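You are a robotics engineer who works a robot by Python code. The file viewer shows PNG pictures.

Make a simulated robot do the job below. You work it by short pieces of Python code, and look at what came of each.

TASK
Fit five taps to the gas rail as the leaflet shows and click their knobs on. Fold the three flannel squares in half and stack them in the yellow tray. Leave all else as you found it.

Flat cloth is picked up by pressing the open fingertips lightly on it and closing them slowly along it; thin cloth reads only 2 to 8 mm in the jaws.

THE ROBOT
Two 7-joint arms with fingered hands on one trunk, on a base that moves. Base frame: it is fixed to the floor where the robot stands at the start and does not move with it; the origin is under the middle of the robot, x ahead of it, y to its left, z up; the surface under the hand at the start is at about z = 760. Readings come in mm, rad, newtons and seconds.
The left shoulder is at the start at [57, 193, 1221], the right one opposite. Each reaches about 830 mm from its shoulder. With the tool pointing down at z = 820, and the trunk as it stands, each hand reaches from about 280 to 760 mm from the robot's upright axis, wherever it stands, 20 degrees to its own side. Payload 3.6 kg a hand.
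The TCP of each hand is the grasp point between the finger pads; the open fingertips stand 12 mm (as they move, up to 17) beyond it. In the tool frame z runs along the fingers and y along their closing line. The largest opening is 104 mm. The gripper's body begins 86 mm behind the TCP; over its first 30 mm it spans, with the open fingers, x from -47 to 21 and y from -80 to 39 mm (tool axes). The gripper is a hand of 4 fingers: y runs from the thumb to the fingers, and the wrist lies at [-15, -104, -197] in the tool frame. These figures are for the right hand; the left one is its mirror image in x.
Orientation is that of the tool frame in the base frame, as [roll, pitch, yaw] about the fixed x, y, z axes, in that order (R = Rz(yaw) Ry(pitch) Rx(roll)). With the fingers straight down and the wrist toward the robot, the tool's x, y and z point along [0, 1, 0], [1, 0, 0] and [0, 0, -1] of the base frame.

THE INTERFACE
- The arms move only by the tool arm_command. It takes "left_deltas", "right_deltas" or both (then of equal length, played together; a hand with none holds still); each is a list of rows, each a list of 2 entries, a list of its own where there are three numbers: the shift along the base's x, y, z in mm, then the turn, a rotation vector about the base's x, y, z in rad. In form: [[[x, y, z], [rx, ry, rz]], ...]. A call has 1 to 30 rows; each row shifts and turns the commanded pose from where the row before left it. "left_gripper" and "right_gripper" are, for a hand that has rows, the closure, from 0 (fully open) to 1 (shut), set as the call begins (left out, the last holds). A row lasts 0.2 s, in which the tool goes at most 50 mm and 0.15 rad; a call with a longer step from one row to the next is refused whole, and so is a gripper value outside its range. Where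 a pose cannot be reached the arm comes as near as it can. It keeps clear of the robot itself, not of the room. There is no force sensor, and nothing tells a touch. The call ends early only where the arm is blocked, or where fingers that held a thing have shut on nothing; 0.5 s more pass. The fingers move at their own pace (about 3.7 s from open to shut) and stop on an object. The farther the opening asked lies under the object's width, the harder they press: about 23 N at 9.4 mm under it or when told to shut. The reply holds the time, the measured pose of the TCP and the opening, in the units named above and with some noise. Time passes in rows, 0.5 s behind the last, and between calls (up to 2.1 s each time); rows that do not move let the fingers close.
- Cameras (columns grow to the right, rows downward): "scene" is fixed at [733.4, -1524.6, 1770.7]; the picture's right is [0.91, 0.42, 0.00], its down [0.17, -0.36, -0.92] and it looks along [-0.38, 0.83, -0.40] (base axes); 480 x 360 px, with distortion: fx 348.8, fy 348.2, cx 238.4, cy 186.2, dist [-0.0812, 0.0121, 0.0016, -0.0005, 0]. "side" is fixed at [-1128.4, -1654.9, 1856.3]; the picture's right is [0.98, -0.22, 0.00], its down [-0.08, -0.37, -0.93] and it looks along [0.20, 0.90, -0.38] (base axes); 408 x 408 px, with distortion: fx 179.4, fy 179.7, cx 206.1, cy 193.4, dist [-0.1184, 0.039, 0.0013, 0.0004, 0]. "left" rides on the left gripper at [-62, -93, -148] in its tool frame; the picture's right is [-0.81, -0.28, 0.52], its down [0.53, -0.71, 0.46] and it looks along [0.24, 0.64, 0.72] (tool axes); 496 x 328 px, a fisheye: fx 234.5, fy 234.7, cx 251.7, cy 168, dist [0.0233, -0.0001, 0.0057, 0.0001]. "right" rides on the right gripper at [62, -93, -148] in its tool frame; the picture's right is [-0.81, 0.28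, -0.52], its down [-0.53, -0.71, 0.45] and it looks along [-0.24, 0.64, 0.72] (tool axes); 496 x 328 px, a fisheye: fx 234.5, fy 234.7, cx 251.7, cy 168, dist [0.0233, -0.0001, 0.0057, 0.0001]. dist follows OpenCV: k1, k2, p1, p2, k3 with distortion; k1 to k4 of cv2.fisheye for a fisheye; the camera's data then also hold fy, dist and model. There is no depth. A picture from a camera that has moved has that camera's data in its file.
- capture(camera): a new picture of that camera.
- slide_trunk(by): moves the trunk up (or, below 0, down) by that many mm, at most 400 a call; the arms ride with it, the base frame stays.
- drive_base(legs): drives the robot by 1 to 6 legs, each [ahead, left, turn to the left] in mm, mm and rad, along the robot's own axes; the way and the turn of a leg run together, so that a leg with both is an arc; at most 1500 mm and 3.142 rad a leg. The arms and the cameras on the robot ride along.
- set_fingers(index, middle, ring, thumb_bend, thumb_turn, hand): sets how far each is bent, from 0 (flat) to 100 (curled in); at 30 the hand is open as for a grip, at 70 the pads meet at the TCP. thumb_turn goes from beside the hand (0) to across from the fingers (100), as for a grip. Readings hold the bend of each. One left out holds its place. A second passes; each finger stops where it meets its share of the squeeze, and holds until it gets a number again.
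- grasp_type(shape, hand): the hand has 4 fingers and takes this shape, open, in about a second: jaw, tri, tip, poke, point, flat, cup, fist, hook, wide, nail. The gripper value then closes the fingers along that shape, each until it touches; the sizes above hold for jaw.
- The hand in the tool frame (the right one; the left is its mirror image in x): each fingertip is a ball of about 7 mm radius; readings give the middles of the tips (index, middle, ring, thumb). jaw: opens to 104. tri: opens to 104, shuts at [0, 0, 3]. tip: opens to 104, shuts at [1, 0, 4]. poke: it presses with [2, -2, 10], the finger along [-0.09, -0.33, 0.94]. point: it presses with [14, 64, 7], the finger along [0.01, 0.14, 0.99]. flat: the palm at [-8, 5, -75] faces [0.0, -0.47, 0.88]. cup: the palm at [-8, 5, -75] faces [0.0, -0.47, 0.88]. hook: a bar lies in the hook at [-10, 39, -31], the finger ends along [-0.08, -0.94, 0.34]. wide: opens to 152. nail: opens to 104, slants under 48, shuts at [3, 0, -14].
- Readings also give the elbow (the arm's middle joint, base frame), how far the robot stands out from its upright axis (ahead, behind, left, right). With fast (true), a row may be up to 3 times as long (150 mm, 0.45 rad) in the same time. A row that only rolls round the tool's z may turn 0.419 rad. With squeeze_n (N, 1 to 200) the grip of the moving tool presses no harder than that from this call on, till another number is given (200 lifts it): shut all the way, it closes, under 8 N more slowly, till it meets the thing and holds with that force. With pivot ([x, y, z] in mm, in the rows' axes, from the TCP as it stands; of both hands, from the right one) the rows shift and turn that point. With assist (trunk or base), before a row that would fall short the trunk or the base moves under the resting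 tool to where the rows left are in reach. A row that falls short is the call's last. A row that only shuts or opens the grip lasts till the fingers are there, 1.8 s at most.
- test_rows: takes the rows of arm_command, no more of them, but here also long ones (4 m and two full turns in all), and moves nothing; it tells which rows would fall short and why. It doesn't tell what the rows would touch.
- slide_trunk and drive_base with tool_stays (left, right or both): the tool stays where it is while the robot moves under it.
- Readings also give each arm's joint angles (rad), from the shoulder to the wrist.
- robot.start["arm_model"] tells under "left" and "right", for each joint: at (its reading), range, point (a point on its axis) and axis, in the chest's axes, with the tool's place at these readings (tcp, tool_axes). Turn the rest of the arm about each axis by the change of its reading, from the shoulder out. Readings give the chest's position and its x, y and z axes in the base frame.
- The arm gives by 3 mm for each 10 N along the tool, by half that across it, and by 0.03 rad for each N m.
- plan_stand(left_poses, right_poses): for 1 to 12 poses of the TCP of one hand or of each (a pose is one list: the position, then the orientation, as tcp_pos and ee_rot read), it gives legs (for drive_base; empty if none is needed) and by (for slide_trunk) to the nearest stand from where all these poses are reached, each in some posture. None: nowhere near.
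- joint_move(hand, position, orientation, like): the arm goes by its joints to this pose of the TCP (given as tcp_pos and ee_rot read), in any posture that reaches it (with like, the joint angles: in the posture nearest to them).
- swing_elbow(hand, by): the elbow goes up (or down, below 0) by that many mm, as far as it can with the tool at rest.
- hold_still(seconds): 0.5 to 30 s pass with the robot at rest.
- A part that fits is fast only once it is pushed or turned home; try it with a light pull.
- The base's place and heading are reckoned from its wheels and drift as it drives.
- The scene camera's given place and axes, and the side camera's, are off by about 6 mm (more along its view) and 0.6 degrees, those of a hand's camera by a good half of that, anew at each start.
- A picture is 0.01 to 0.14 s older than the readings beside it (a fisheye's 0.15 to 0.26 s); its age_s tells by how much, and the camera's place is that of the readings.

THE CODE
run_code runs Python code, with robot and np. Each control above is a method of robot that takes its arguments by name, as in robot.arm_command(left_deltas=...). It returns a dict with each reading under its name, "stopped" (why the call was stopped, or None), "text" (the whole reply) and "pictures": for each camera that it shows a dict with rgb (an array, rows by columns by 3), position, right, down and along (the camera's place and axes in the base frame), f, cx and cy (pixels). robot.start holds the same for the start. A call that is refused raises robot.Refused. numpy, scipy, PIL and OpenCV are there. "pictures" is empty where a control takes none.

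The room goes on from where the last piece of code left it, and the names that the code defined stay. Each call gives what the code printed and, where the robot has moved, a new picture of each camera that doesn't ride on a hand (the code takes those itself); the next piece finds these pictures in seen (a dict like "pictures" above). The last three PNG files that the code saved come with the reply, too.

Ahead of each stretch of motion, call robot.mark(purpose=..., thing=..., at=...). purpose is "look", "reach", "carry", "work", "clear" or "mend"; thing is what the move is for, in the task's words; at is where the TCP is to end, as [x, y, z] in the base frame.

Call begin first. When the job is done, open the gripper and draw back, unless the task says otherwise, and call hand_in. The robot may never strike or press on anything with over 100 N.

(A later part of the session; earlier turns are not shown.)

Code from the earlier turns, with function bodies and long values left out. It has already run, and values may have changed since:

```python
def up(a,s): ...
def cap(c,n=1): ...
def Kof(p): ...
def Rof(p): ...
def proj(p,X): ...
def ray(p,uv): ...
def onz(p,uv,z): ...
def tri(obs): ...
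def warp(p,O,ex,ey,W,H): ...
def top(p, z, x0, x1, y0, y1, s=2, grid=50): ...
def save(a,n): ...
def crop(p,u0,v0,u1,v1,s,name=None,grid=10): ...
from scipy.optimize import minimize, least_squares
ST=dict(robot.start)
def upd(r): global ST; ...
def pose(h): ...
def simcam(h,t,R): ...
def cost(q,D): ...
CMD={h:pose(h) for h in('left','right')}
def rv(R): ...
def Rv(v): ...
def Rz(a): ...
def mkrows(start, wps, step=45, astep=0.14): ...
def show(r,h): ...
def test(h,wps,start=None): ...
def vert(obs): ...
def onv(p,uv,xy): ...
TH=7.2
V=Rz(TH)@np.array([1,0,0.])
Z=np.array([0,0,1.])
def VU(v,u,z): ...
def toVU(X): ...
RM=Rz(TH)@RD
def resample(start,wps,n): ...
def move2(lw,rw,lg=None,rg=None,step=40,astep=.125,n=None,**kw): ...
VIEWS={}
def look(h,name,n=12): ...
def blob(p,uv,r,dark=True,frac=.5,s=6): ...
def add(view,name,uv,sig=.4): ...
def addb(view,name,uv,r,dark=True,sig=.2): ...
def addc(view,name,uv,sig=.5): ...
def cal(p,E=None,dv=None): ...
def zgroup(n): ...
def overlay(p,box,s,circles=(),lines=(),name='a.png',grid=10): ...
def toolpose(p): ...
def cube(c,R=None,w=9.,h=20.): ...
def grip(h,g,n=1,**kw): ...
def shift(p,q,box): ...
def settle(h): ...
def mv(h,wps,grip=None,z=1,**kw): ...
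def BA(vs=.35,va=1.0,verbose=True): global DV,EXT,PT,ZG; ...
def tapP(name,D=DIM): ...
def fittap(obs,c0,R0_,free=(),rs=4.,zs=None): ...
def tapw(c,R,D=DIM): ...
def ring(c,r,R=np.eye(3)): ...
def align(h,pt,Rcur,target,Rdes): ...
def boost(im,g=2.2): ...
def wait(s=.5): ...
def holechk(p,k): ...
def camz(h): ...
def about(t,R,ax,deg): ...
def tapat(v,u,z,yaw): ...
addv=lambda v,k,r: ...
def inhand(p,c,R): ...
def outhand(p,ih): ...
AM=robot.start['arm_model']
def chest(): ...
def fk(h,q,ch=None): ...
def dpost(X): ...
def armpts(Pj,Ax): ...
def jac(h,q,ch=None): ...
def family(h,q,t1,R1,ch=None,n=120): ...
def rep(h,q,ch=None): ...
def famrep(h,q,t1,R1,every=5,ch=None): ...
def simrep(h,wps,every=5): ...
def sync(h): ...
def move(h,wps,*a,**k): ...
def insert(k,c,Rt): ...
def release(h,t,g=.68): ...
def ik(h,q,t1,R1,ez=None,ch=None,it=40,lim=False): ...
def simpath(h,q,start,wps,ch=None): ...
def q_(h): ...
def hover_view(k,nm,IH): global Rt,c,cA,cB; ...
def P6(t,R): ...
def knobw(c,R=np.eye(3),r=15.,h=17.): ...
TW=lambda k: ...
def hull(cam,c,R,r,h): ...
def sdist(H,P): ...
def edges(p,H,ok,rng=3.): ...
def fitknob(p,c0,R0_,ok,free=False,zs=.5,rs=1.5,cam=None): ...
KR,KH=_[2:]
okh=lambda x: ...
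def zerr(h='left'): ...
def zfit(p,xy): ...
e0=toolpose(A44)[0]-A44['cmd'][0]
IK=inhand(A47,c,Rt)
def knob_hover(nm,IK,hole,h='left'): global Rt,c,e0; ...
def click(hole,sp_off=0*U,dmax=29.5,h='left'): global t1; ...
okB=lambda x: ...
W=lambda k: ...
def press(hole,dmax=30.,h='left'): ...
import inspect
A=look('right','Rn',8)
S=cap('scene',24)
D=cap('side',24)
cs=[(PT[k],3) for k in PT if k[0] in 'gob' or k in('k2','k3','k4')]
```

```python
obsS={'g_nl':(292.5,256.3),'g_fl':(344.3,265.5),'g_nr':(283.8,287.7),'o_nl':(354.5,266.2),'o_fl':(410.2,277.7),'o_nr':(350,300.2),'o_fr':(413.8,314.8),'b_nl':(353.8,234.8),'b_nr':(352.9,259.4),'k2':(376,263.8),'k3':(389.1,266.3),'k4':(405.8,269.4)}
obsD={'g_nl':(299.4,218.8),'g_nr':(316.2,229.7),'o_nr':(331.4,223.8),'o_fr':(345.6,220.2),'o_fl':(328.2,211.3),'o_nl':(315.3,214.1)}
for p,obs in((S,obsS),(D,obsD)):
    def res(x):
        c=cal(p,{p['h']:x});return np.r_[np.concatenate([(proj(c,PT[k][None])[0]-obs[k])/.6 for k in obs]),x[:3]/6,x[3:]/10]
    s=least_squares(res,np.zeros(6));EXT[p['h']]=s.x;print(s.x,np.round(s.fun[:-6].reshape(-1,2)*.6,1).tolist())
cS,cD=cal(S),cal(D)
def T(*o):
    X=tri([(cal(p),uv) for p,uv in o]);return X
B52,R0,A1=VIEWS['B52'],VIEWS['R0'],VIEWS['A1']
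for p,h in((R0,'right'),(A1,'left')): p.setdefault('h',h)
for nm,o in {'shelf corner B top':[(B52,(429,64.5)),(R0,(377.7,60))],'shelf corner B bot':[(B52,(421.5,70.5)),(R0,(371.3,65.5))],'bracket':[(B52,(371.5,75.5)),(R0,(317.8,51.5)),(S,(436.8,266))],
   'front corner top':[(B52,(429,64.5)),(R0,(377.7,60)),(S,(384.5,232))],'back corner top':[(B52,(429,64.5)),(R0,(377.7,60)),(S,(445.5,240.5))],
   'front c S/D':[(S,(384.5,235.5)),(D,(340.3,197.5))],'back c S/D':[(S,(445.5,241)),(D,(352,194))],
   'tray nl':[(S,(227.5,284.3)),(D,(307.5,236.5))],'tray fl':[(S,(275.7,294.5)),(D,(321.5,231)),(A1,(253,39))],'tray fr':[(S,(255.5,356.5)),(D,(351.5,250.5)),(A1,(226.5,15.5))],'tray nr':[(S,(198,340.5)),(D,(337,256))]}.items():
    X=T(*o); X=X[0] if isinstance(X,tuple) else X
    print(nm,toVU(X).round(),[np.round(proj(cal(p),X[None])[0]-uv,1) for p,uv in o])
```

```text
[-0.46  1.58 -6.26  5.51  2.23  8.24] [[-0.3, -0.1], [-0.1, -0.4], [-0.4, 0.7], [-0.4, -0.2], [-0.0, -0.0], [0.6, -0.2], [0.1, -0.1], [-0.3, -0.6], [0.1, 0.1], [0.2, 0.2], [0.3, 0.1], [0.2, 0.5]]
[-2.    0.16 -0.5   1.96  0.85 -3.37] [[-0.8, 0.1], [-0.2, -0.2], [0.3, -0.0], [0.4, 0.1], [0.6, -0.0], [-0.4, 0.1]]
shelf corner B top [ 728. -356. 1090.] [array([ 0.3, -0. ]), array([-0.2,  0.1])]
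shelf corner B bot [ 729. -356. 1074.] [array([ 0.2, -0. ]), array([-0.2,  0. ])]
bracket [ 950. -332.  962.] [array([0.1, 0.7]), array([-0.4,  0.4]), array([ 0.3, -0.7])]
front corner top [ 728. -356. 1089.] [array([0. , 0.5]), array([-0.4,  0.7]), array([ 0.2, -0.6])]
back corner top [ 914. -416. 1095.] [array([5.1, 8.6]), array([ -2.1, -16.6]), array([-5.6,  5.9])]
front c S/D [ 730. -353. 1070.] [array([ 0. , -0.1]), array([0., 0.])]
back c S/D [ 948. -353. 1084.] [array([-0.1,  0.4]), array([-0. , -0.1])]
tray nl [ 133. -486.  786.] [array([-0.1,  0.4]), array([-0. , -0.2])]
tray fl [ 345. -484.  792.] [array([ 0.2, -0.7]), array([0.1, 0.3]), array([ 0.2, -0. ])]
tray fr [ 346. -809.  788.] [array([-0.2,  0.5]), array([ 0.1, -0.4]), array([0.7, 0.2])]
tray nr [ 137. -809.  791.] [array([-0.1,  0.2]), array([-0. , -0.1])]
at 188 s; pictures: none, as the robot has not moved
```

```python
print(np.round(AM['left']['range'],2).tolist(), np.round(AM['right']['range'],2).tolist())
t,R,P,Ax=fk('left',q_('left'));print(toVU(P).round())
poses=[P6(PT[k]-3.5*Z,RM) for k in('k2','k3','k4')]+[P6(PT[k]+z*Z,RM) for k in('h0','h2') for z in(30,60)]
print(robot.plan_stand(left_poses=poses)['text'][:500])
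def dshelf(X):
    w=toVU(X);dv=np.maximum(728-w[...,0],0);dz=np.maximum(1072-w[...,2],0);du=np.maximum(-356-w[...,1],0);return np.sqrt(dv**2+dz**2+du**2)
for bv,bu in((180,-200),(200,-220),(200,-180),(230,-200)):
    d=VU(bv,bu,0);cp,cR=chest();ch=(cp+d,cR);print('---',bv,bu)
    q=q_('left');st=(CMD['left'][0]+d,CMD['left'][1])
    for k,hh in(('k2','h2'),('k3','h1'),('k4','h0')):
        for nm,w in((k,[(VU(700,-120,850),RM),(PT[k]+25*Z,RM),(PT[k]-3.5*Z,RM)]),(hh,[(VU(740,-120,800),RM),(VU(640,-80,855),RM),(PT[hh]+57*Z,RM),(PT[hh]+30*Z,RM)])):
            o=simpath('left',q,st,w,ch);q=o[-1];st=(w[-1][0],RM)
            pts=[armpts(*fk('left',x,ch)[2:]) for x in o]
            print(nm,rep('left',q,ch),'post %.0f shelf %.0f'%(min(dpost(p).min() for p in pts),min(dshelf(p).min() for p in pts)))
```

```text
[[-1.15, 2.97], [-0.4, 2.57], [-2.57, 2.57], [0.03, 2.51], [-2.86, 2.86], [-2.01, 2.01], [-3.0, 3.0]] [[-1.15, 2.97], [-0.4, 2.57], [-2.57, 2.57], [0.03, 2.51], [-2.86, 2.86], [-2.01, 2.01], [-3.0, 3.0]]
[[  73.  116. 1220.]
 [  81.  184. 1220.]
 [ 124.  220. 1145.]
 [ 248.  288.  977.]
 [ 329.  236.  988.]
 [ 461.  110. 1058.]
 [ 493.  111. 1013.]]
legs: [[75.0, -75.0, 0.0], [0.0, 0.0, -0.524]]
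by: -400.0
--- 180 -200
k2 elbow [417.  66. 961.] clr 150 q [ 0.83  0.38 -0.61  1.54  0.13 -1.19  0.73] post 128 shelf 104
h2 elbow [ 242.  248. 1052.] clr 130 q [-0.06  0.99 -0.1   2.33  0.27 -1.1   0.93] post 127 shelf 119
k3 elbow [460.  36. 983.] clr 168 q [ 1.    0.3  -0.61  1.24  0.18 -1.08  0.65] post 126 shelf 72
h1 elbow [ 261.  216. 1009.] clr 155 q [ 0.14  0.86 -0.32  2.37  0.15 -1.28  0.93] post 131 shelf 100
k4 elbow [ 519.  -26. 1043.] clr 226 q [ 1.3   0.12 -0.6   0.62  0.24 -0.82  0.49] post 132 shelf 56
h0 elbow [281. 174. 972.] clr 175 q [ 0.29  0.7  -0.5   2.36  0.03 -1.43  0.93] post 132 shelf 89
--- 200 -220
k2 elbow [418.  68. 958.] clr 147 q [ 0.76  0.45 -0.58  1.65  0.14 -1.21  0.74] post 133 shelf 86
h2 elbow [ 240.  240. 1078.] clr 132 q [-0.26  1.04  0.04  2.36  0.26 -1.01  0.96] post 128 shelf 119
k3 elbow [462.  40. 976.] clr 163 q [ 0.93  0.37 -0.59  1.37  0.2  -1.11  0.66] post 123 shelf 72
h1 elbow [ 262.  217. 1036.] clr 154 q [-0.01  0.94 -0.23  2.41  0.15 -1.2   0.99] post 127 shelf 100
k4 elbow [ 519.  -11. 1017.] clr 212 q [ 1.18  0.23 -0.6   0.87  0.25 -0.92  0.52] post 127 shelf 56
  short [562. -65. 849.] 8
h0 elbow [287. 182. 995.] clr 168 q [ 0.2   0.81 -0.47  2.42  0.04 -1.38  1.  ] post 128 shelf 89
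--- 200 -180
k2 elbow [429.  81. 955.] clr 133 q [ 0.81  0.37 -0.64  1.61  0.08 -1.24  0.78] post 104 shelf 83
h2 elbow [ 259.  267. 1051.] clr 122 q [-0.07  0.99 -0.18  2.4   0.18 -1.15  1.  ] post 113 shelf 119
k3 elbow [470.  53. 975.] clr 151 q [ 0.96  0.29 -0.63  1.32  0.13 -1.13  0.7 ] post 110 shelf 72
  short [562. -11. 849.] 7
h1 elbow [ 283.  234. 1007.] clr 141 q [ 0.15  0.86 -0.43  2.42  0.07 -1.33  1.01] post 115 shelf 100
k4 elbow [ 525.    2. 1023.] clr 199 q [ 1.22  0.15 -0.64  0.81  0.2  -0.91  0.59] post 111 shelf 56
h0 elbow [301. 187. 967.] clr 159 q [ 0.3   0.68 -0.6   2.4  -0.05 -1.49  0.98] post 112 shelf 89
--- 230 -200
k2 elbow [434.  87. 951.] clr 126 q [ 0.71  0.44 -0.62  1.75  0.08 -1.27  0.8 ] post 113 shelf 54
  short [593.  -6. 851.] 4
  short [585.   6. 851.] 7
  short [577.  18. 850.] 10
  short [570.  30. 850.] 11
  short [562.  43. 849.] 12
  short [562.  43. 836.] 3
h2 elbow [ 323.  286. 1136.] clr 95 q [-0.23  1.32 -0.24  2.45  0.03 -1.02  1.41] post 79 shelf 119
k3 elbow [484.  73. 974.] clr 131 q [ 0.91  0.42 -0.7   1.49  0.18 -1.17  0.79] post 80 shelf 72
  short [595. -41. 852.] 8
  short [584. -31. 851.] 15
  short [573. -21. 850.] 21
  short [562. -11. 849.] 27
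  short [562. -11. 836.] 17
  short [562. -11. 822.] 7
h1 elbow [ 369.  266. 1098.] clr 79 q [ 0.44  1.24 -0.92  2.46  0.01 -1.23  1.47] post 71 shelf 100
k4 elbow [ 547.   44. 1023.] clr 153 q [ 1.2   0.36 -0.93  1.08  0.36 -0.97  0.81] post 35 shelf 56
  short [588. -70. 851.] 8
  short [575. -68. 850.] 17
  short [562. -65. 849.] 25
  short [562. -65. 836.] 15
h0 elbow [ 392.  231. 1045.] clr 72 q [ 0.61  1.03 -1.09  2.48 -0.03 -1.46  1.44] post 36 shelf 89
at 188 s; pictures: scene, side
```

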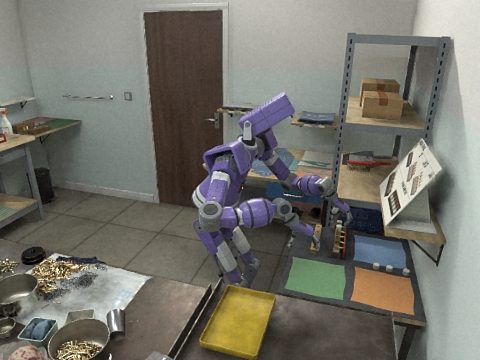

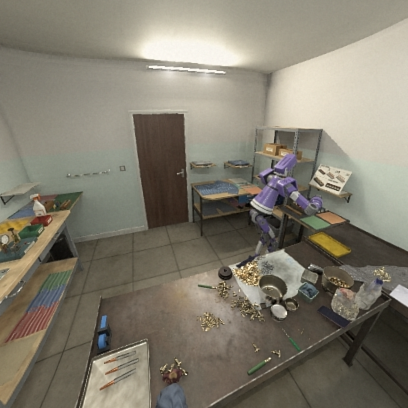

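```python
cs=[]
for h in('left','right'):
    t,R,P,Ax=fk(h,q_(h));ap=armpts(P,Ax);cs+=[(ap[10],45),(ap[10],3),(ap[5],60),(ap[5],3),(ap[7],3),(ap[0],55),(ap[0],3),(t,3)]
overlay(S,(185,140,365,260),7,circles=cs,name='a.png');crop(S,185,140,365,260,7,'b.png')
```

```text
at 188 s; pictures: a.png, b.png
```

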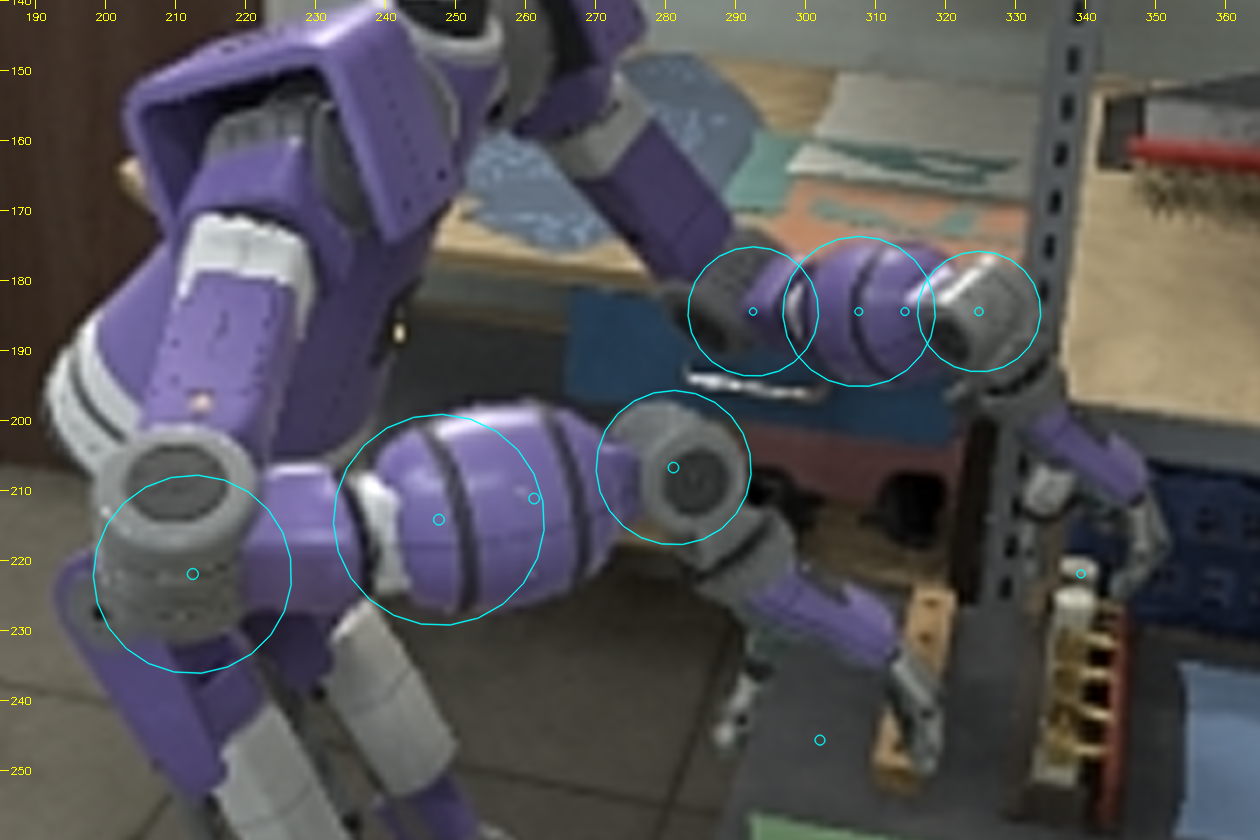

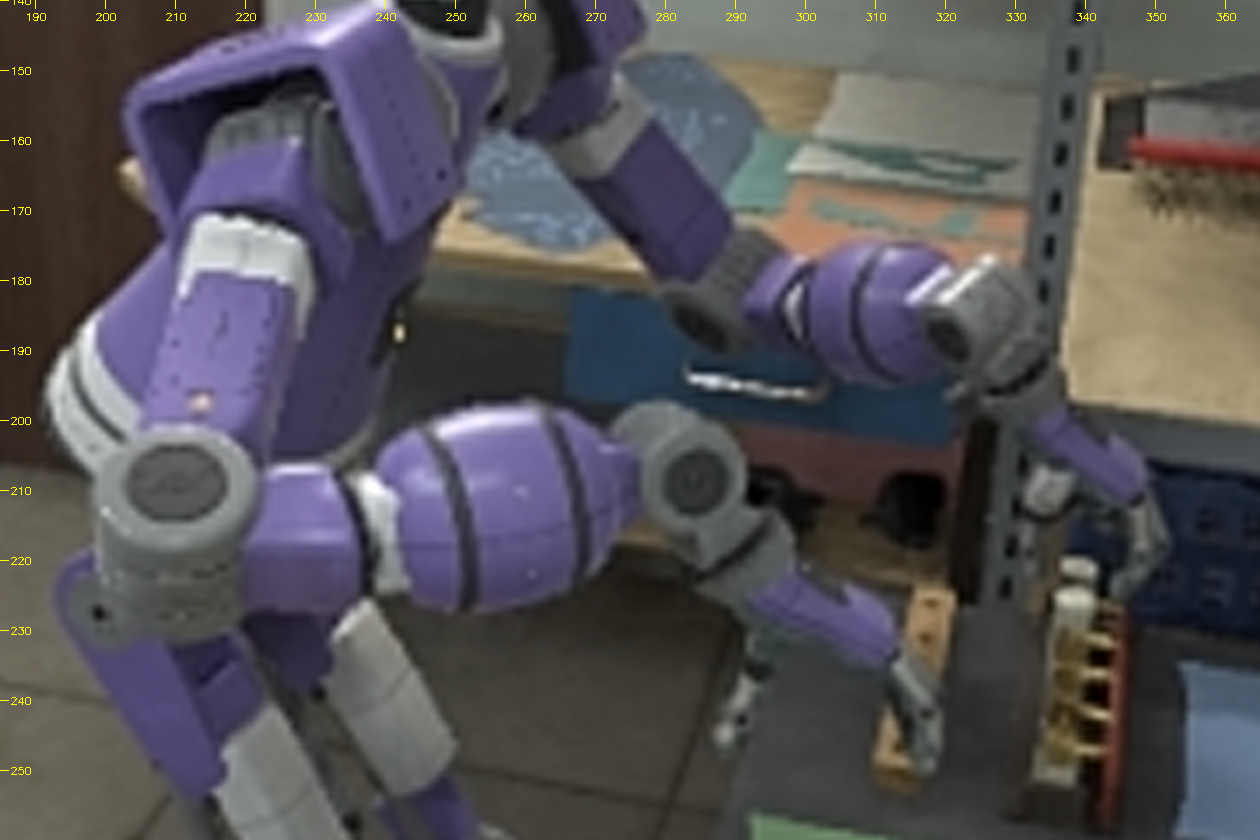

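```python
d=VU(188,-212,0)
robot.mark(purpose='reach',thing='knob',at=list(CMD['left'][0]+d))
r=upd(robot.drive_base(legs=[[float(d[0]),float(d[1]),0.0]]));print(r['text'][:1500])
wait();sync('left');sync('right')
print(toVU(CMD['left'][0]),toVU(CMD['right'][0]))
A=look('left','A60',16);B=look('right','B60',16)
Ls=sum([knobw(PT[k],h=18) for k in('k2','k3','k4')],[])+sum([tapw(PT[k]+22.4*Z,Rz(TH)) for k in('h0','h1','h2')],[])
overlay(A,(0,0,496,328),2.5,lines=Ls,name='a.png',grid=20);overlay(B,(0,0,496,328),2.5,lines=Ls,name='b.png',grid=20)
```

```text
time: 194.4
left_tcp_pos: [732.6, 2.8, 857.8]
left_ee_rot: [-3.115, -0.017, 1.693]
left_grip_width: 46.8
left_shape: tri
left_bend: [52.0, 52.0, 95.0, 52.0, 100.0]
left_fingertips: [[-8.4, 29.4, 4.0], [7.4, 29.2, 2.9], [25.1, -7.6, -55.2], [0.0, -30.8, 3.0]]
left_joint angles: [0.881, 0.457, -0.548, 1.794, 0.237, -1.478, 0.693]
left_elbow: [399.0, 153.0, 976.0]
right_tcp_pos: [637.0, -414.3, 930.1]
right_ee_rot: [3.14, 0.004, 2.002]
right_grip_width: 103.7
right_shape: jaw
right_bend: [30.0, 30.0, 30.0, 30.0, 97.0]
right_fingertips: [[6.6, 58.2, 2.6], [-10.6, 58.2, 4.0], [-28.4, 59.8, 0.1], [-0.4, -59.3, 2.5]]
right_joint angles: [0.777, 1.197, -0.517, 2.152, 1.011, -1.047, 0.339]
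right_elbow: [314.0, -641.0, 1111.0]
trunk travel left (down, up): [-449.0, 87.0]
robot x, y, heading: [188.2, -165.3, -0.001]
stands out: [610.0, 260.0, 390.0, 550.0]
chest position: [227.2, -163.3, 1228.0]
chest axes: [[0.9186, -0.002, -0.3952], [0.0022, 1.0, 0.0], [0.3952, -0.0009, 0.9186]]
stopped in leg 1: the robot was blocked (the scanner: something stands in the base's way); the commanded pose is now the measured one
[727.17 -89.04 857.8 ] [ 580.05 -490.87  930.1 ]
at 195 s; pictures: scene, side, a.png, b.png
```

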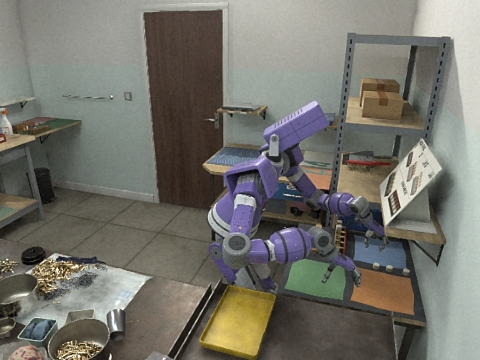

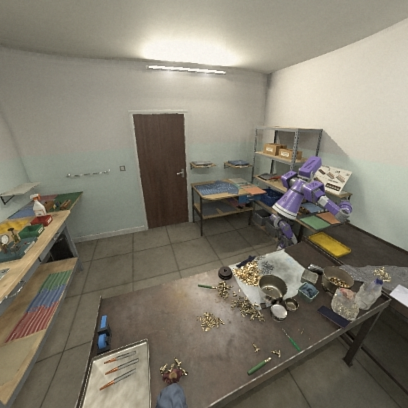

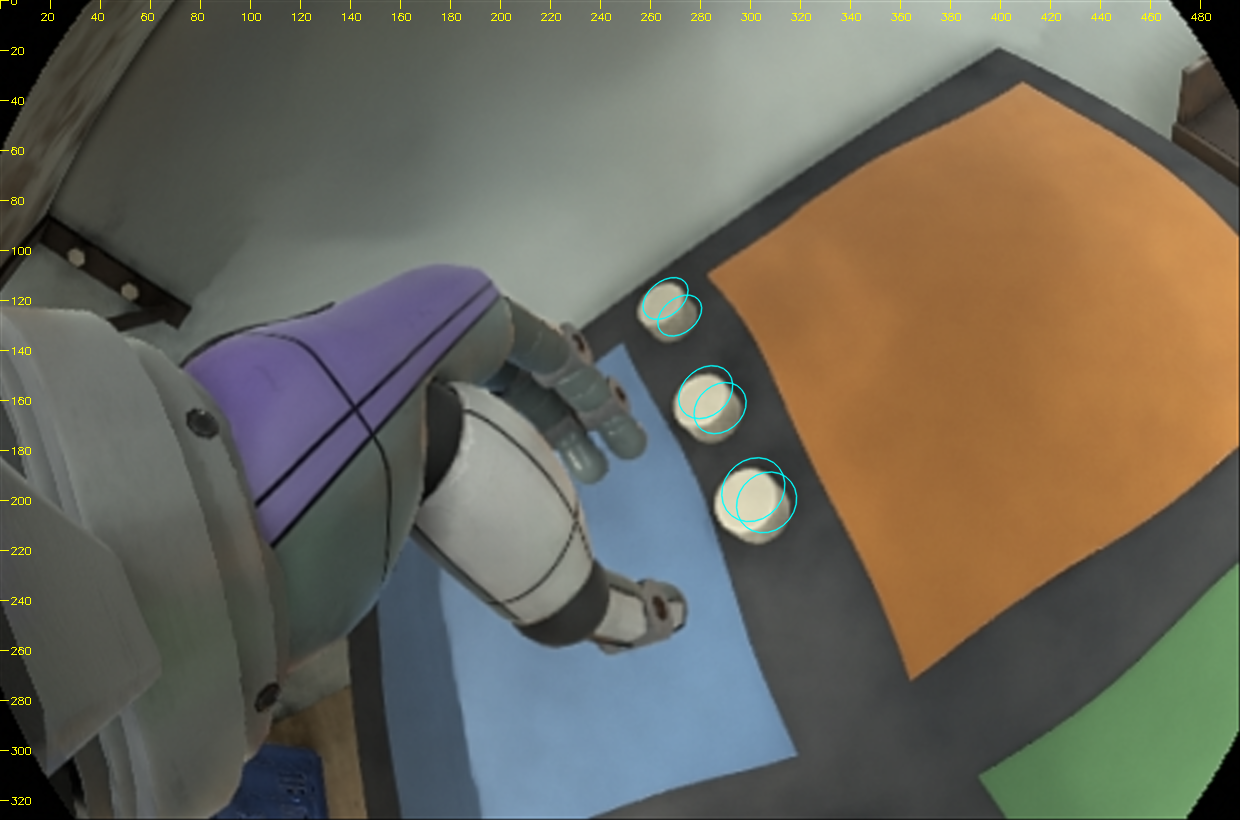

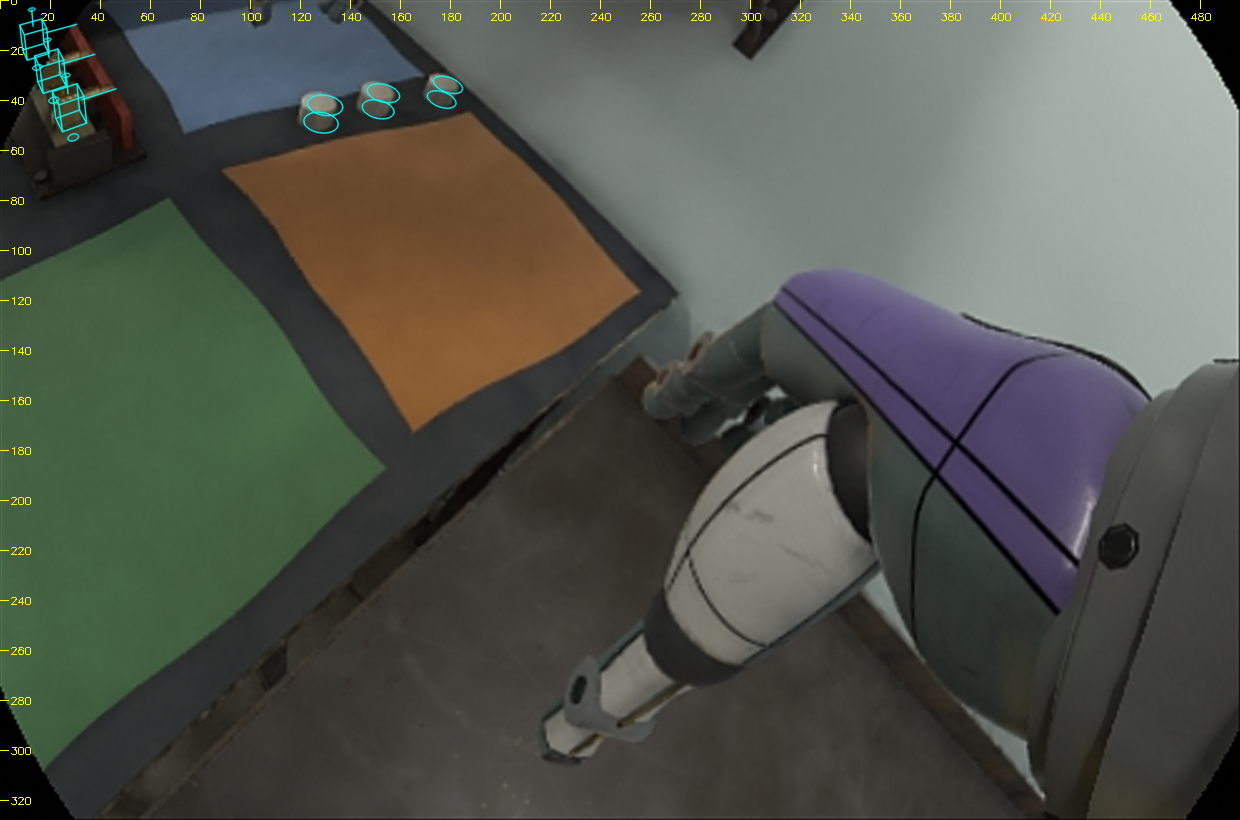

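```python
K={}
for k,uv in(('k2',(299,200)),('k3',(280.5,159.5)),('k4',(265.5,121))):
    c0=onz(cal(A),uv,778.)
    c0=np.ravel(c0)
    c,Rk,_a,_b=fitknob(A,c0,np.eye(3),lambda x:True,zs=.2,rs=.1);K[k]=c;print(k,toVU(c-PT[k]))
overlay(A,(245,100,335,225),7,lines=sum([knobw(K[k],h=18) for k in K],[]),name='a.png')
print(test('left',[(VU(740,-116,800),RM),(K['k4']+20*Z,RM),(K['k4']-3.5*Z,RM)]))
o=simrep('left',[(K['k2']+25*Z,RM),(K['k2']-3.5*Z,RM),(VU(640,-60,855),RM),(PT['h2']+57*Z,RM)])
```

```text
knob top [ 753.18 -113.12  777.99] bottom [ 753.18 -113.12  759.86] tilt [-0. -0.  0.] r,h 14.86 18.13 n 62 rms 0.12
k2 [-2.92  5.07  0.02]
knob top [ 813.85 -115.32  778.02] bottom [ 813.85 -115.32  759.88] tilt [-0. -0.  0.] r,h 14.86 18.13 n 56 rms 0.14
k3 [-3.05  4.34  0.05]
knob top [ 889.68 -121.1   778.02] bottom [ 889.68 -121.1   759.88] tilt [-0. -0.  0.] r,h 14.86 18.13 n 48 rms 0.15
k4 [-1.72  4.27  0.04]
every row is in reach
left fingertips at the last pose, as now bent (base frame): [[929.0, -14.0, 770.0], [927.0, 3.0, 771.0], [888.0, 15.0, 829.0], [867.0, -12.0, 771.0]]
min clr 123 at 0/26 end elbow [ 248.  258. 1044.] clr 126 q [ 0.06  0.98 -0.13  2.38  0.33 -1.22  0.91]
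at 195 s; pictures: scene, side, a.png
```

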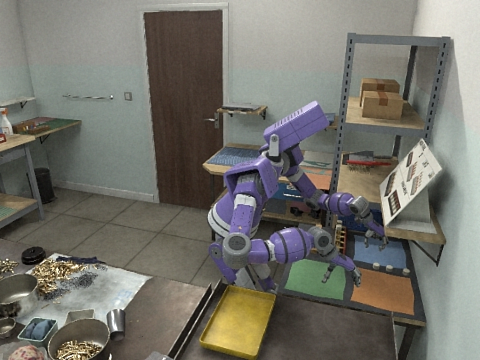

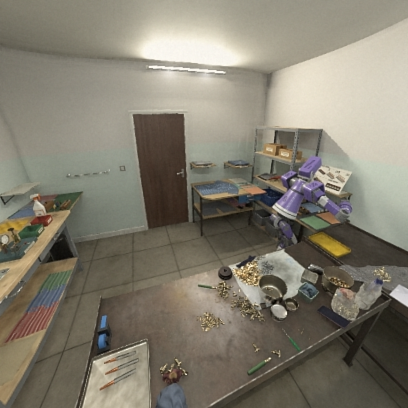

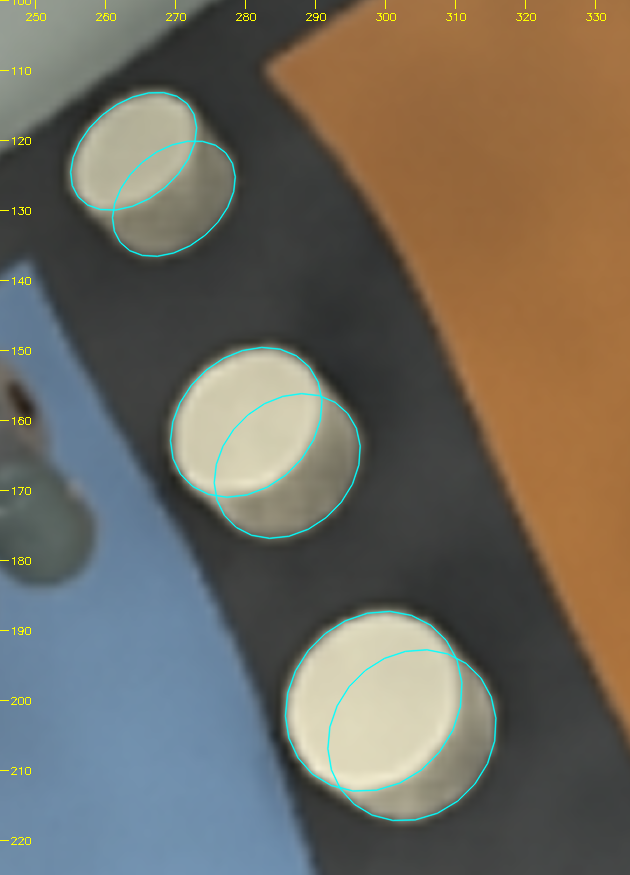

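```python
g=K['k2']-1.5*V-3.5*Z
robot.mark(purpose='reach',thing='knob',at=list(g))
r=move('left',[(g+24*Z,RM,22),(g,None,9)],grip=.58)
print('cam tcp err',toVU(camz('left')-g))
robot.mark(purpose='reach',thing='knob',at=list(g))
grip('left',1.0);wait()
A=look('left','A61',16)
c,Rt,_a,_b=fitknob(A,K['k2'],np.eye(3),okh,zs=.3,rs=1.0);IK2=inhand(A,c,Rt);print(IK2[0],toVU(toolpose(A)[0]-g))
overlay(A,(225,165,305,250),9,lines=knobw(c,Rt,h=18),name='a.png',grid=5)
```

```text
left t=196.8 stopped: None tcp [760.1 -17.7 774.6] err [0.17 0.31 0.11] rot err [ 0.16  0.11 -0.2 ] grip 44.2
cam tcp err [ 0.55 -0.19 -0.49]
left t=198.7 stopped: None tcp [760.1 -17.8 774.2] err [ 0.17  0.21 -0.29] rot err [ 0.16  0.11 -0.2 ] grip 21.8
[[-9.3, 18.2, 3.5], [9.1, 17.0, 4.1], [24.9, -7.0, -59.9], [-0.8, -18.8, 3.0]]
knob top [ 753.75 -113.02  778.01] bottom [ 753.72 -112.66  759.88] tilt [1.13 0.09 0.  ] r,h 14.86 18.13 n 44 rms 0.14
[ 0.44  1.51 -4.27] [ 0.55 -0.32 -0.75]
at 199 s; pictures: scene, side, a.png
```

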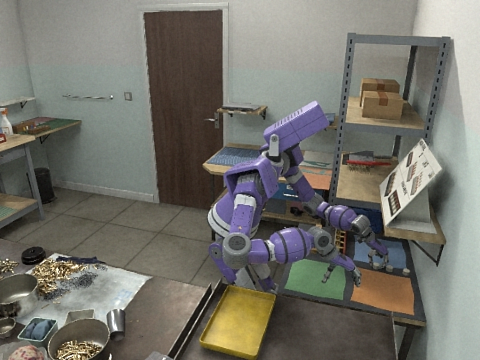

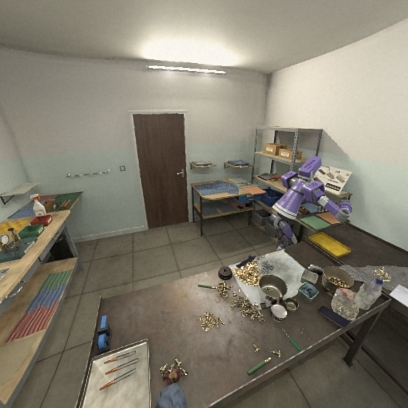

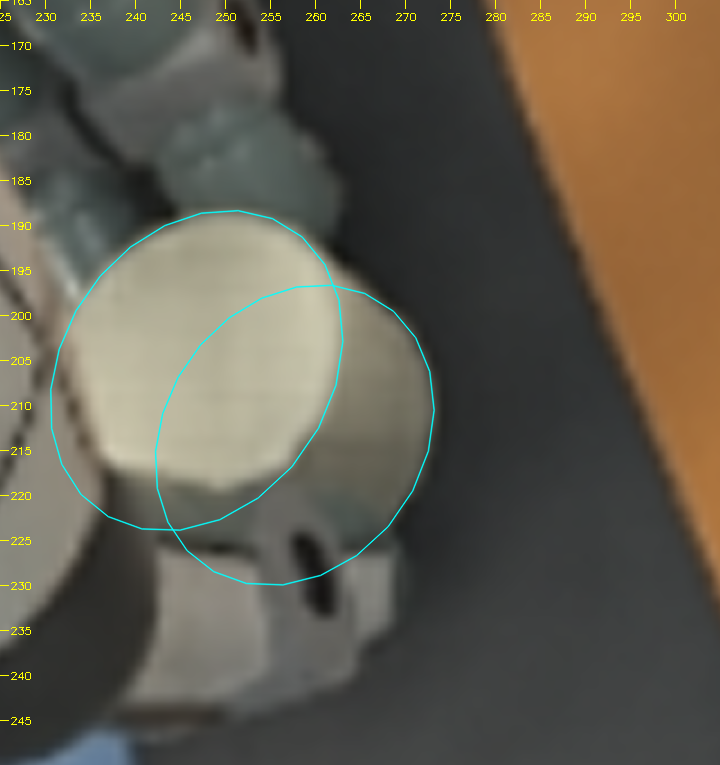

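```python
off=VU(-3,4.8,0)
H={k:PT[k]+off for k in('h0','h1','h2','h3','h4')}
w=[(g+12*Z,None,12),(VU(735,-100,812),None,30),(VU(690,-50,846),None,45),(VU(635,20,855),None,45),(H['h2']+30*V+60*Z,None,28)]
robot.mark(purpose='carry',thing='knob',at=list(H['h2']+57*Z))
r=move('left',w);wait()
A=look('left','A62',20);print(rep('left',q_('left')))
overlay(A,(220,170,420,328),6,lines=sum([tapw(H[k]+22.4*Z,Rz(TH)) for k in('h0','h1','h2')],[]),name='a.png',grid=10)
crop(A,220,170,420,328,6,'b.png')
```

```text
left t=201.5 stopped: None tcp [577.3 121.  852.7] err [-0.88  0.07  0.54] rot err [ 0.11  0.04 -0.2 ] grip 20.9
elbow [ 265.  251. 1035.] clr 109 q [ 0.17  0.96 -0.14  2.3   0.39 -1.24  0.83]
at 202 s; pictures: scene, side, a.png, b.png
```

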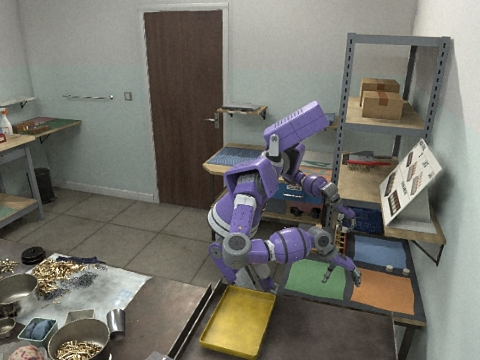

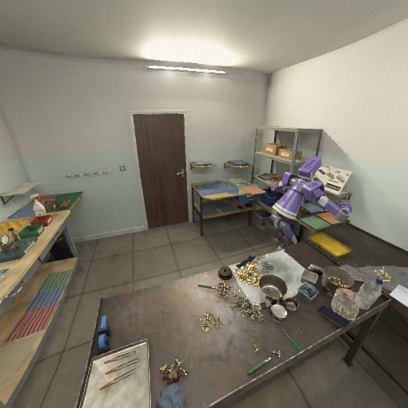

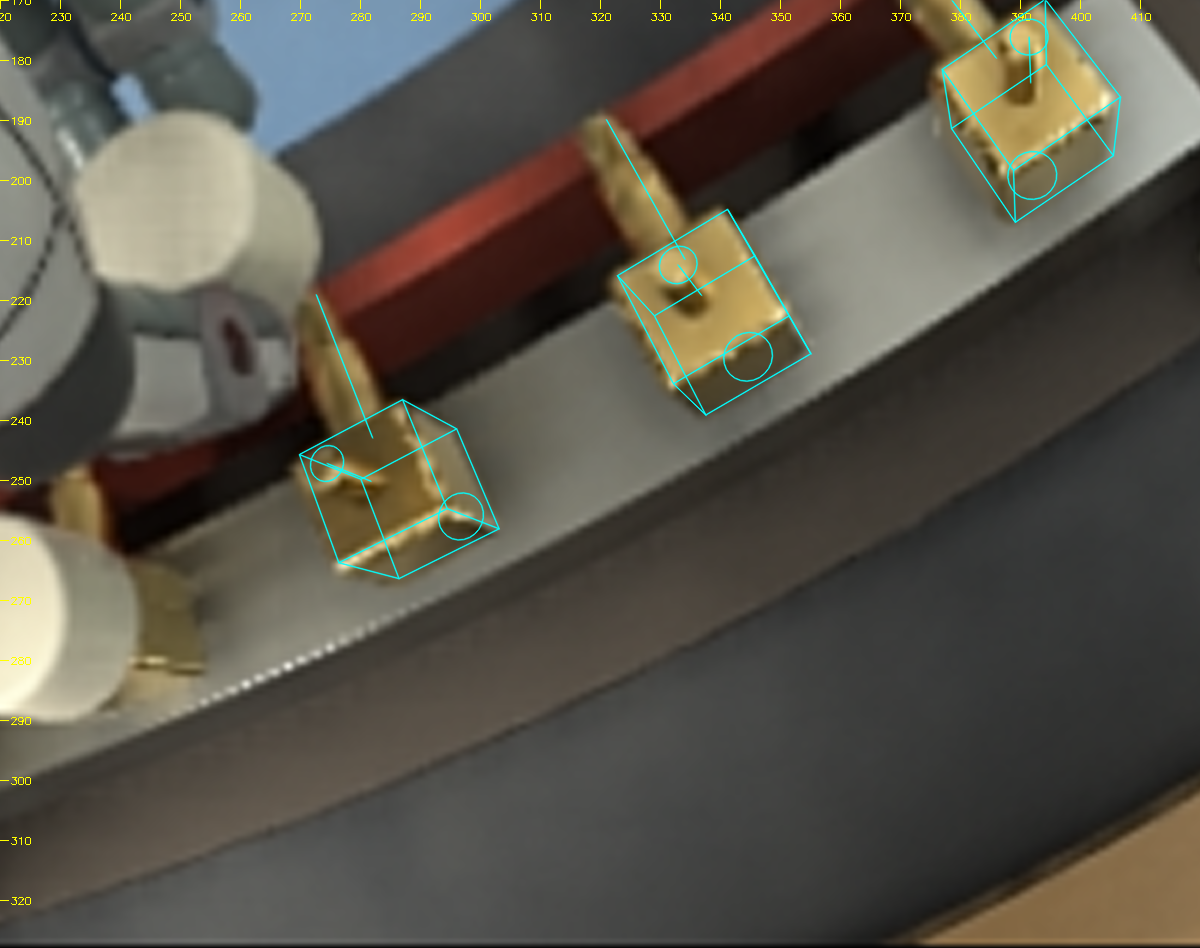

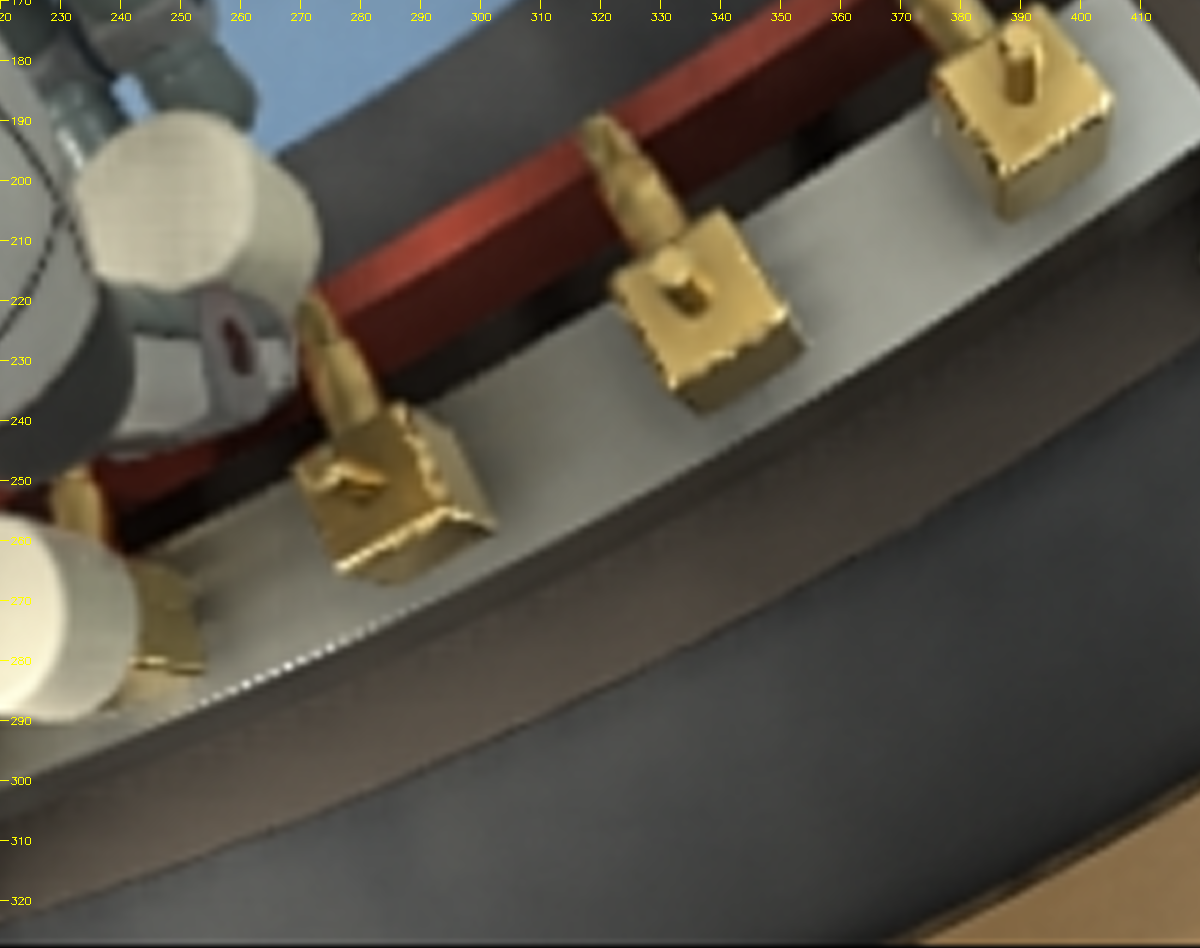

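```python
A60,A61,A62=VIEWS['A60'],VIEWS['A61'],VIEWS['A62']
for k in K: fitknob(A60,K[k],np.eye(3),lambda x:True,zs=8,rs=.1)
c61=outhand(A61,IK2)[0]
fitknob(A61,c61,np.eye(3),okh,zs=8,rs=.1);fitknob(A61,c61,np.eye(3),okh,zs=8,rs=3)
c62,R62=outhand(A62,IK2);print(toVU(c62))
c,Rt,_a,_b=fitknob(A62,c62,R62,okh,zs=.3,rs=1.5);print(inhand(A62,c,Rt)[0])
fitknob(A62,c62,R62,okh,zs=8,rs=3)
print(ST['left_fingertips'])
save(np.hstack([crop(A62,264,232,308,272,14,None,5),crop(A62,316,200,360,240,14,None,5)]),'a.png');crop(A62,370,165,414,210,14,'b.png',5)
```

```text
knob top [ 753.21 -113.11  777.96] bottom [ 753.21 -113.11  759.82] tilt [-0. -0.  0.] r,h 14.86 18.13 n 62 rms 0.12
knob top [ 813.28 -115.44  778.78] bottom [ 813.28 -115.44  760.65] tilt [-0. -0.  0.] r,h 14.86 18.13 n 56 rms 0.12
knob top [ 888.45 -121.28  779.19] bottom [ 888.45 -121.28  761.05] tilt [-0. -0.  0.] r,h 14.86 18.13 n 48 rms 0.14
knob top [ 753.36 -112.98  778.58] bottom [ 753.36 -112.98  760.45] tilt [0.01 0.   0.  ] r,h 14.86 18.13 n 44 rms 0.18
knob top [ 753.48 -113.21  778.19] bottom [ 753.69 -112.62  760.06] tilt [ 1.87 -0.68  0.  ] r,h 14.86 18.13 n 43 rms 0.12
[589.95  47.62 856.36]
knob top [590.1   47.32 856.35] bottom [590.07  47.94 838.23] tilt [ 0.84 -0.01  0.  ] r,h 14.86 18.13 n 44 rms 0.21
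[ 0.13  1.67 -4.27]
knob top [590.48  47.42 855.69] bottom [590.58  48.18 837.57] tilt [ 1.29 -0.44  0.  ] r,h 14.86 18.13 n 43 rms 0.18
[[-9.1, 16.9, 3.7], [8.6, 16.9, 4.3], [25.1, -4.3, -65.6], [-1.4, -18.3, 2.2]]
at 202 s; pictures: a.png, b.png
```

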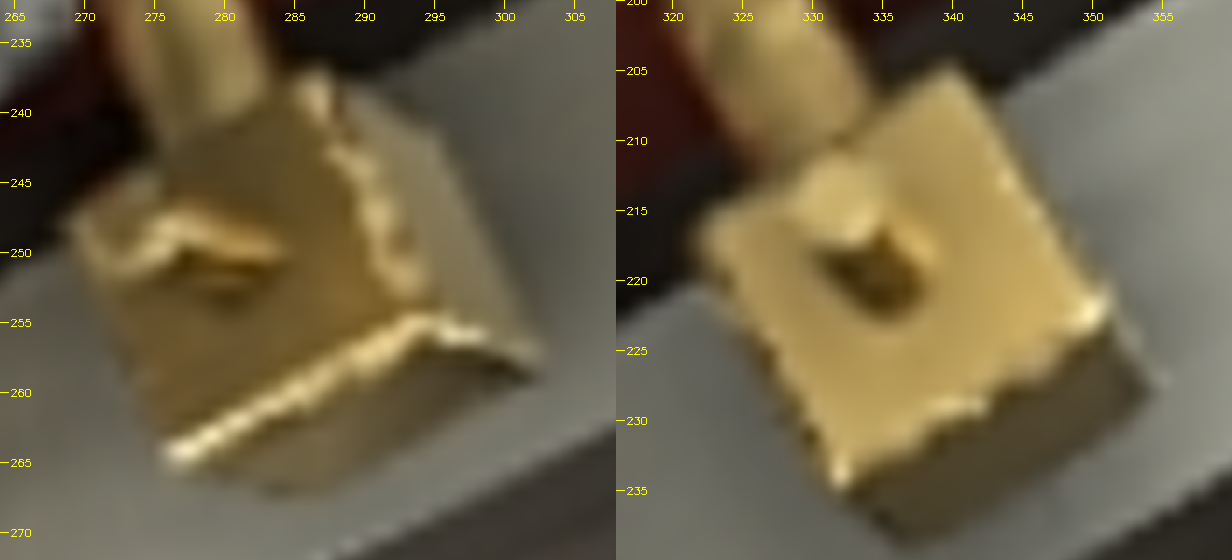

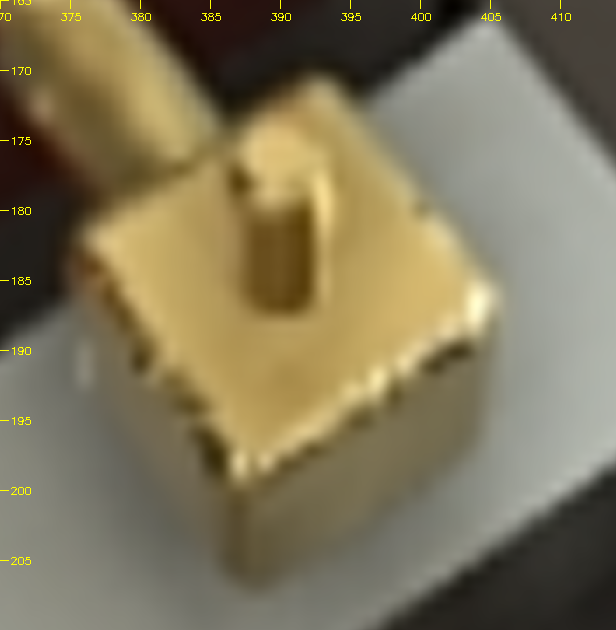

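```python
cA=cal(A62)
TP={'h2':dict(st=(273.3,248.0),sb=(280,250.7),pp=(268.5,247.3),pm=(286.8,237.3),mm=(293.8,255),mp=(276.2,264.8),mmb=(302.7,258.3),mpb=(285.5,267.3)),
'h1':dict(st=(332.0,214.2),sb=(335.5,219.5),pp=(321.6,215.8),pm=(340,204.7),mm=(351.2,222.3),mp=(332,234.7),mpb=(336.7,239.3),mmb=(354.3,228.5)),
'h0':dict(st=(390,176.6),sb=(390.4,184.3),pp=(375.5,181.8),pm=(392.8,170.3),mm=(405.3,186.5),mp=(387,199),mpb=(388,207.3),mmb=(404,196.5))}
SP={}
for k,o in TP.items():
    ct,Rtt,Dd=fittap([(cA,n,np.array(uv)) for n,uv in o.items()],H[k]+22.4*Z,Rz(TH),rs=2.,zs=.2)
    SP[k]=ct+Rtt@tapP('st');print(k,'spindle top',toVU(SP[k]),'direct',toVU(np.ravel(onz(cA,o['st'],829.2))),'vs PT',toVU(SP[k]-PT[k]))
```

```text
res [ 0.2  0.   0.9  0.3  0.3 -0.5 -1.  -0.  -0.1  0.2 -0.4 -0.2 -0.3  0.2  0.4 -0.1]
top [558.45  48.52 814.57] rot(vuz) [0.11 0.01 1.49] {} peg [558.44  48.59 778.07] sd [0.18 0.19 0.2  0.79 0.79 0.87]
h2 spindle top [558.45  48.5  829.17] direct [558.55  48.65 829.2 ] vs PT [-3.32  5.78 37.01]
res [ 0.2  0.1  0.5 -0.2  0.3  0.5 -0.   0.2 -0.5  0.1 -0.4 -0.6  0.2 -0.1 -0.1  0.1]
top [559.38  -5.77 814.59] rot(vuz) [ 0.24 -0.5   1.38] {} peg [559.69  -5.62 778.09] sd [0.17 0.15 0.2  0.74 0.77 0.82]
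h1 spindle top [559.25  -5.83 829.19] direct [559.4   -5.77 829.2 ] vs PT [-2.85  5.42 37.02]
res [-0.1  0.  -0.1 -0.1  0.1  0.1  0.   0.  -0.1  0.2  0.3 -0.2 -0.3  0.1  0.2 -0.1]
top [559.78 -59.2  814.58] rot(vuz) [-0.03 -0.   -0.28] {} peg [559.78 -59.22 778.08] sd [0.18 0.16 0.2  0.74 0.77 0.83]
h0 spindle top [559.78 -59.2  829.18] direct [559.74 -59.26 829.2 ] vs PT [-2.66  6.03 37.  ]
at 202 s; pictures: none, as the robot has not moved
```

```python
IK2=inhand(A62,c,Rt);HH={k:SP[k]-37*Z for k in SP}
t1,R1=align('left',c-Rt@Z*KH,Rt,SP['h2']+3.5*Z+VU(.3,.5,0),Rv(-.5*rv(Rt))@Rt)
r=move('left',[(t1,R1,16)]);wait()
A=knob_hover('63',IK2,HH['h2']);print(toVU(SP['h2']),e0)
```

```text
left t=202.8 stopped: None tcp [546.4 118.4 847.2] err [-0.53  0.11  0.59] rot err [ 0.3  -0.12 -0.19] grip 20.9
[[-9.1, 16.9, 3.7], [8.6, 16.9, 4.3], [25.1, -4.3, -65.6], [-1.4, -18.3, 2.2]] elbow [ 235.  258. 1046.] clr 127 q [-0.01  0.97 -0.06  2.38  0.34 -1.18  0.88]
knob top [558.86  48.84 850.87] bottom [559.06  49.12 832.74] tilt [-0.28 -0.56  0.  ] r,h 14.86 18.13 n 44 rms 0.22
hole [558.45  48.5  792.17]
[558.45  48.5  829.17] [-0.11 -0.15 -0.04]
at 203 s; pictures: scene, side, a.png
```

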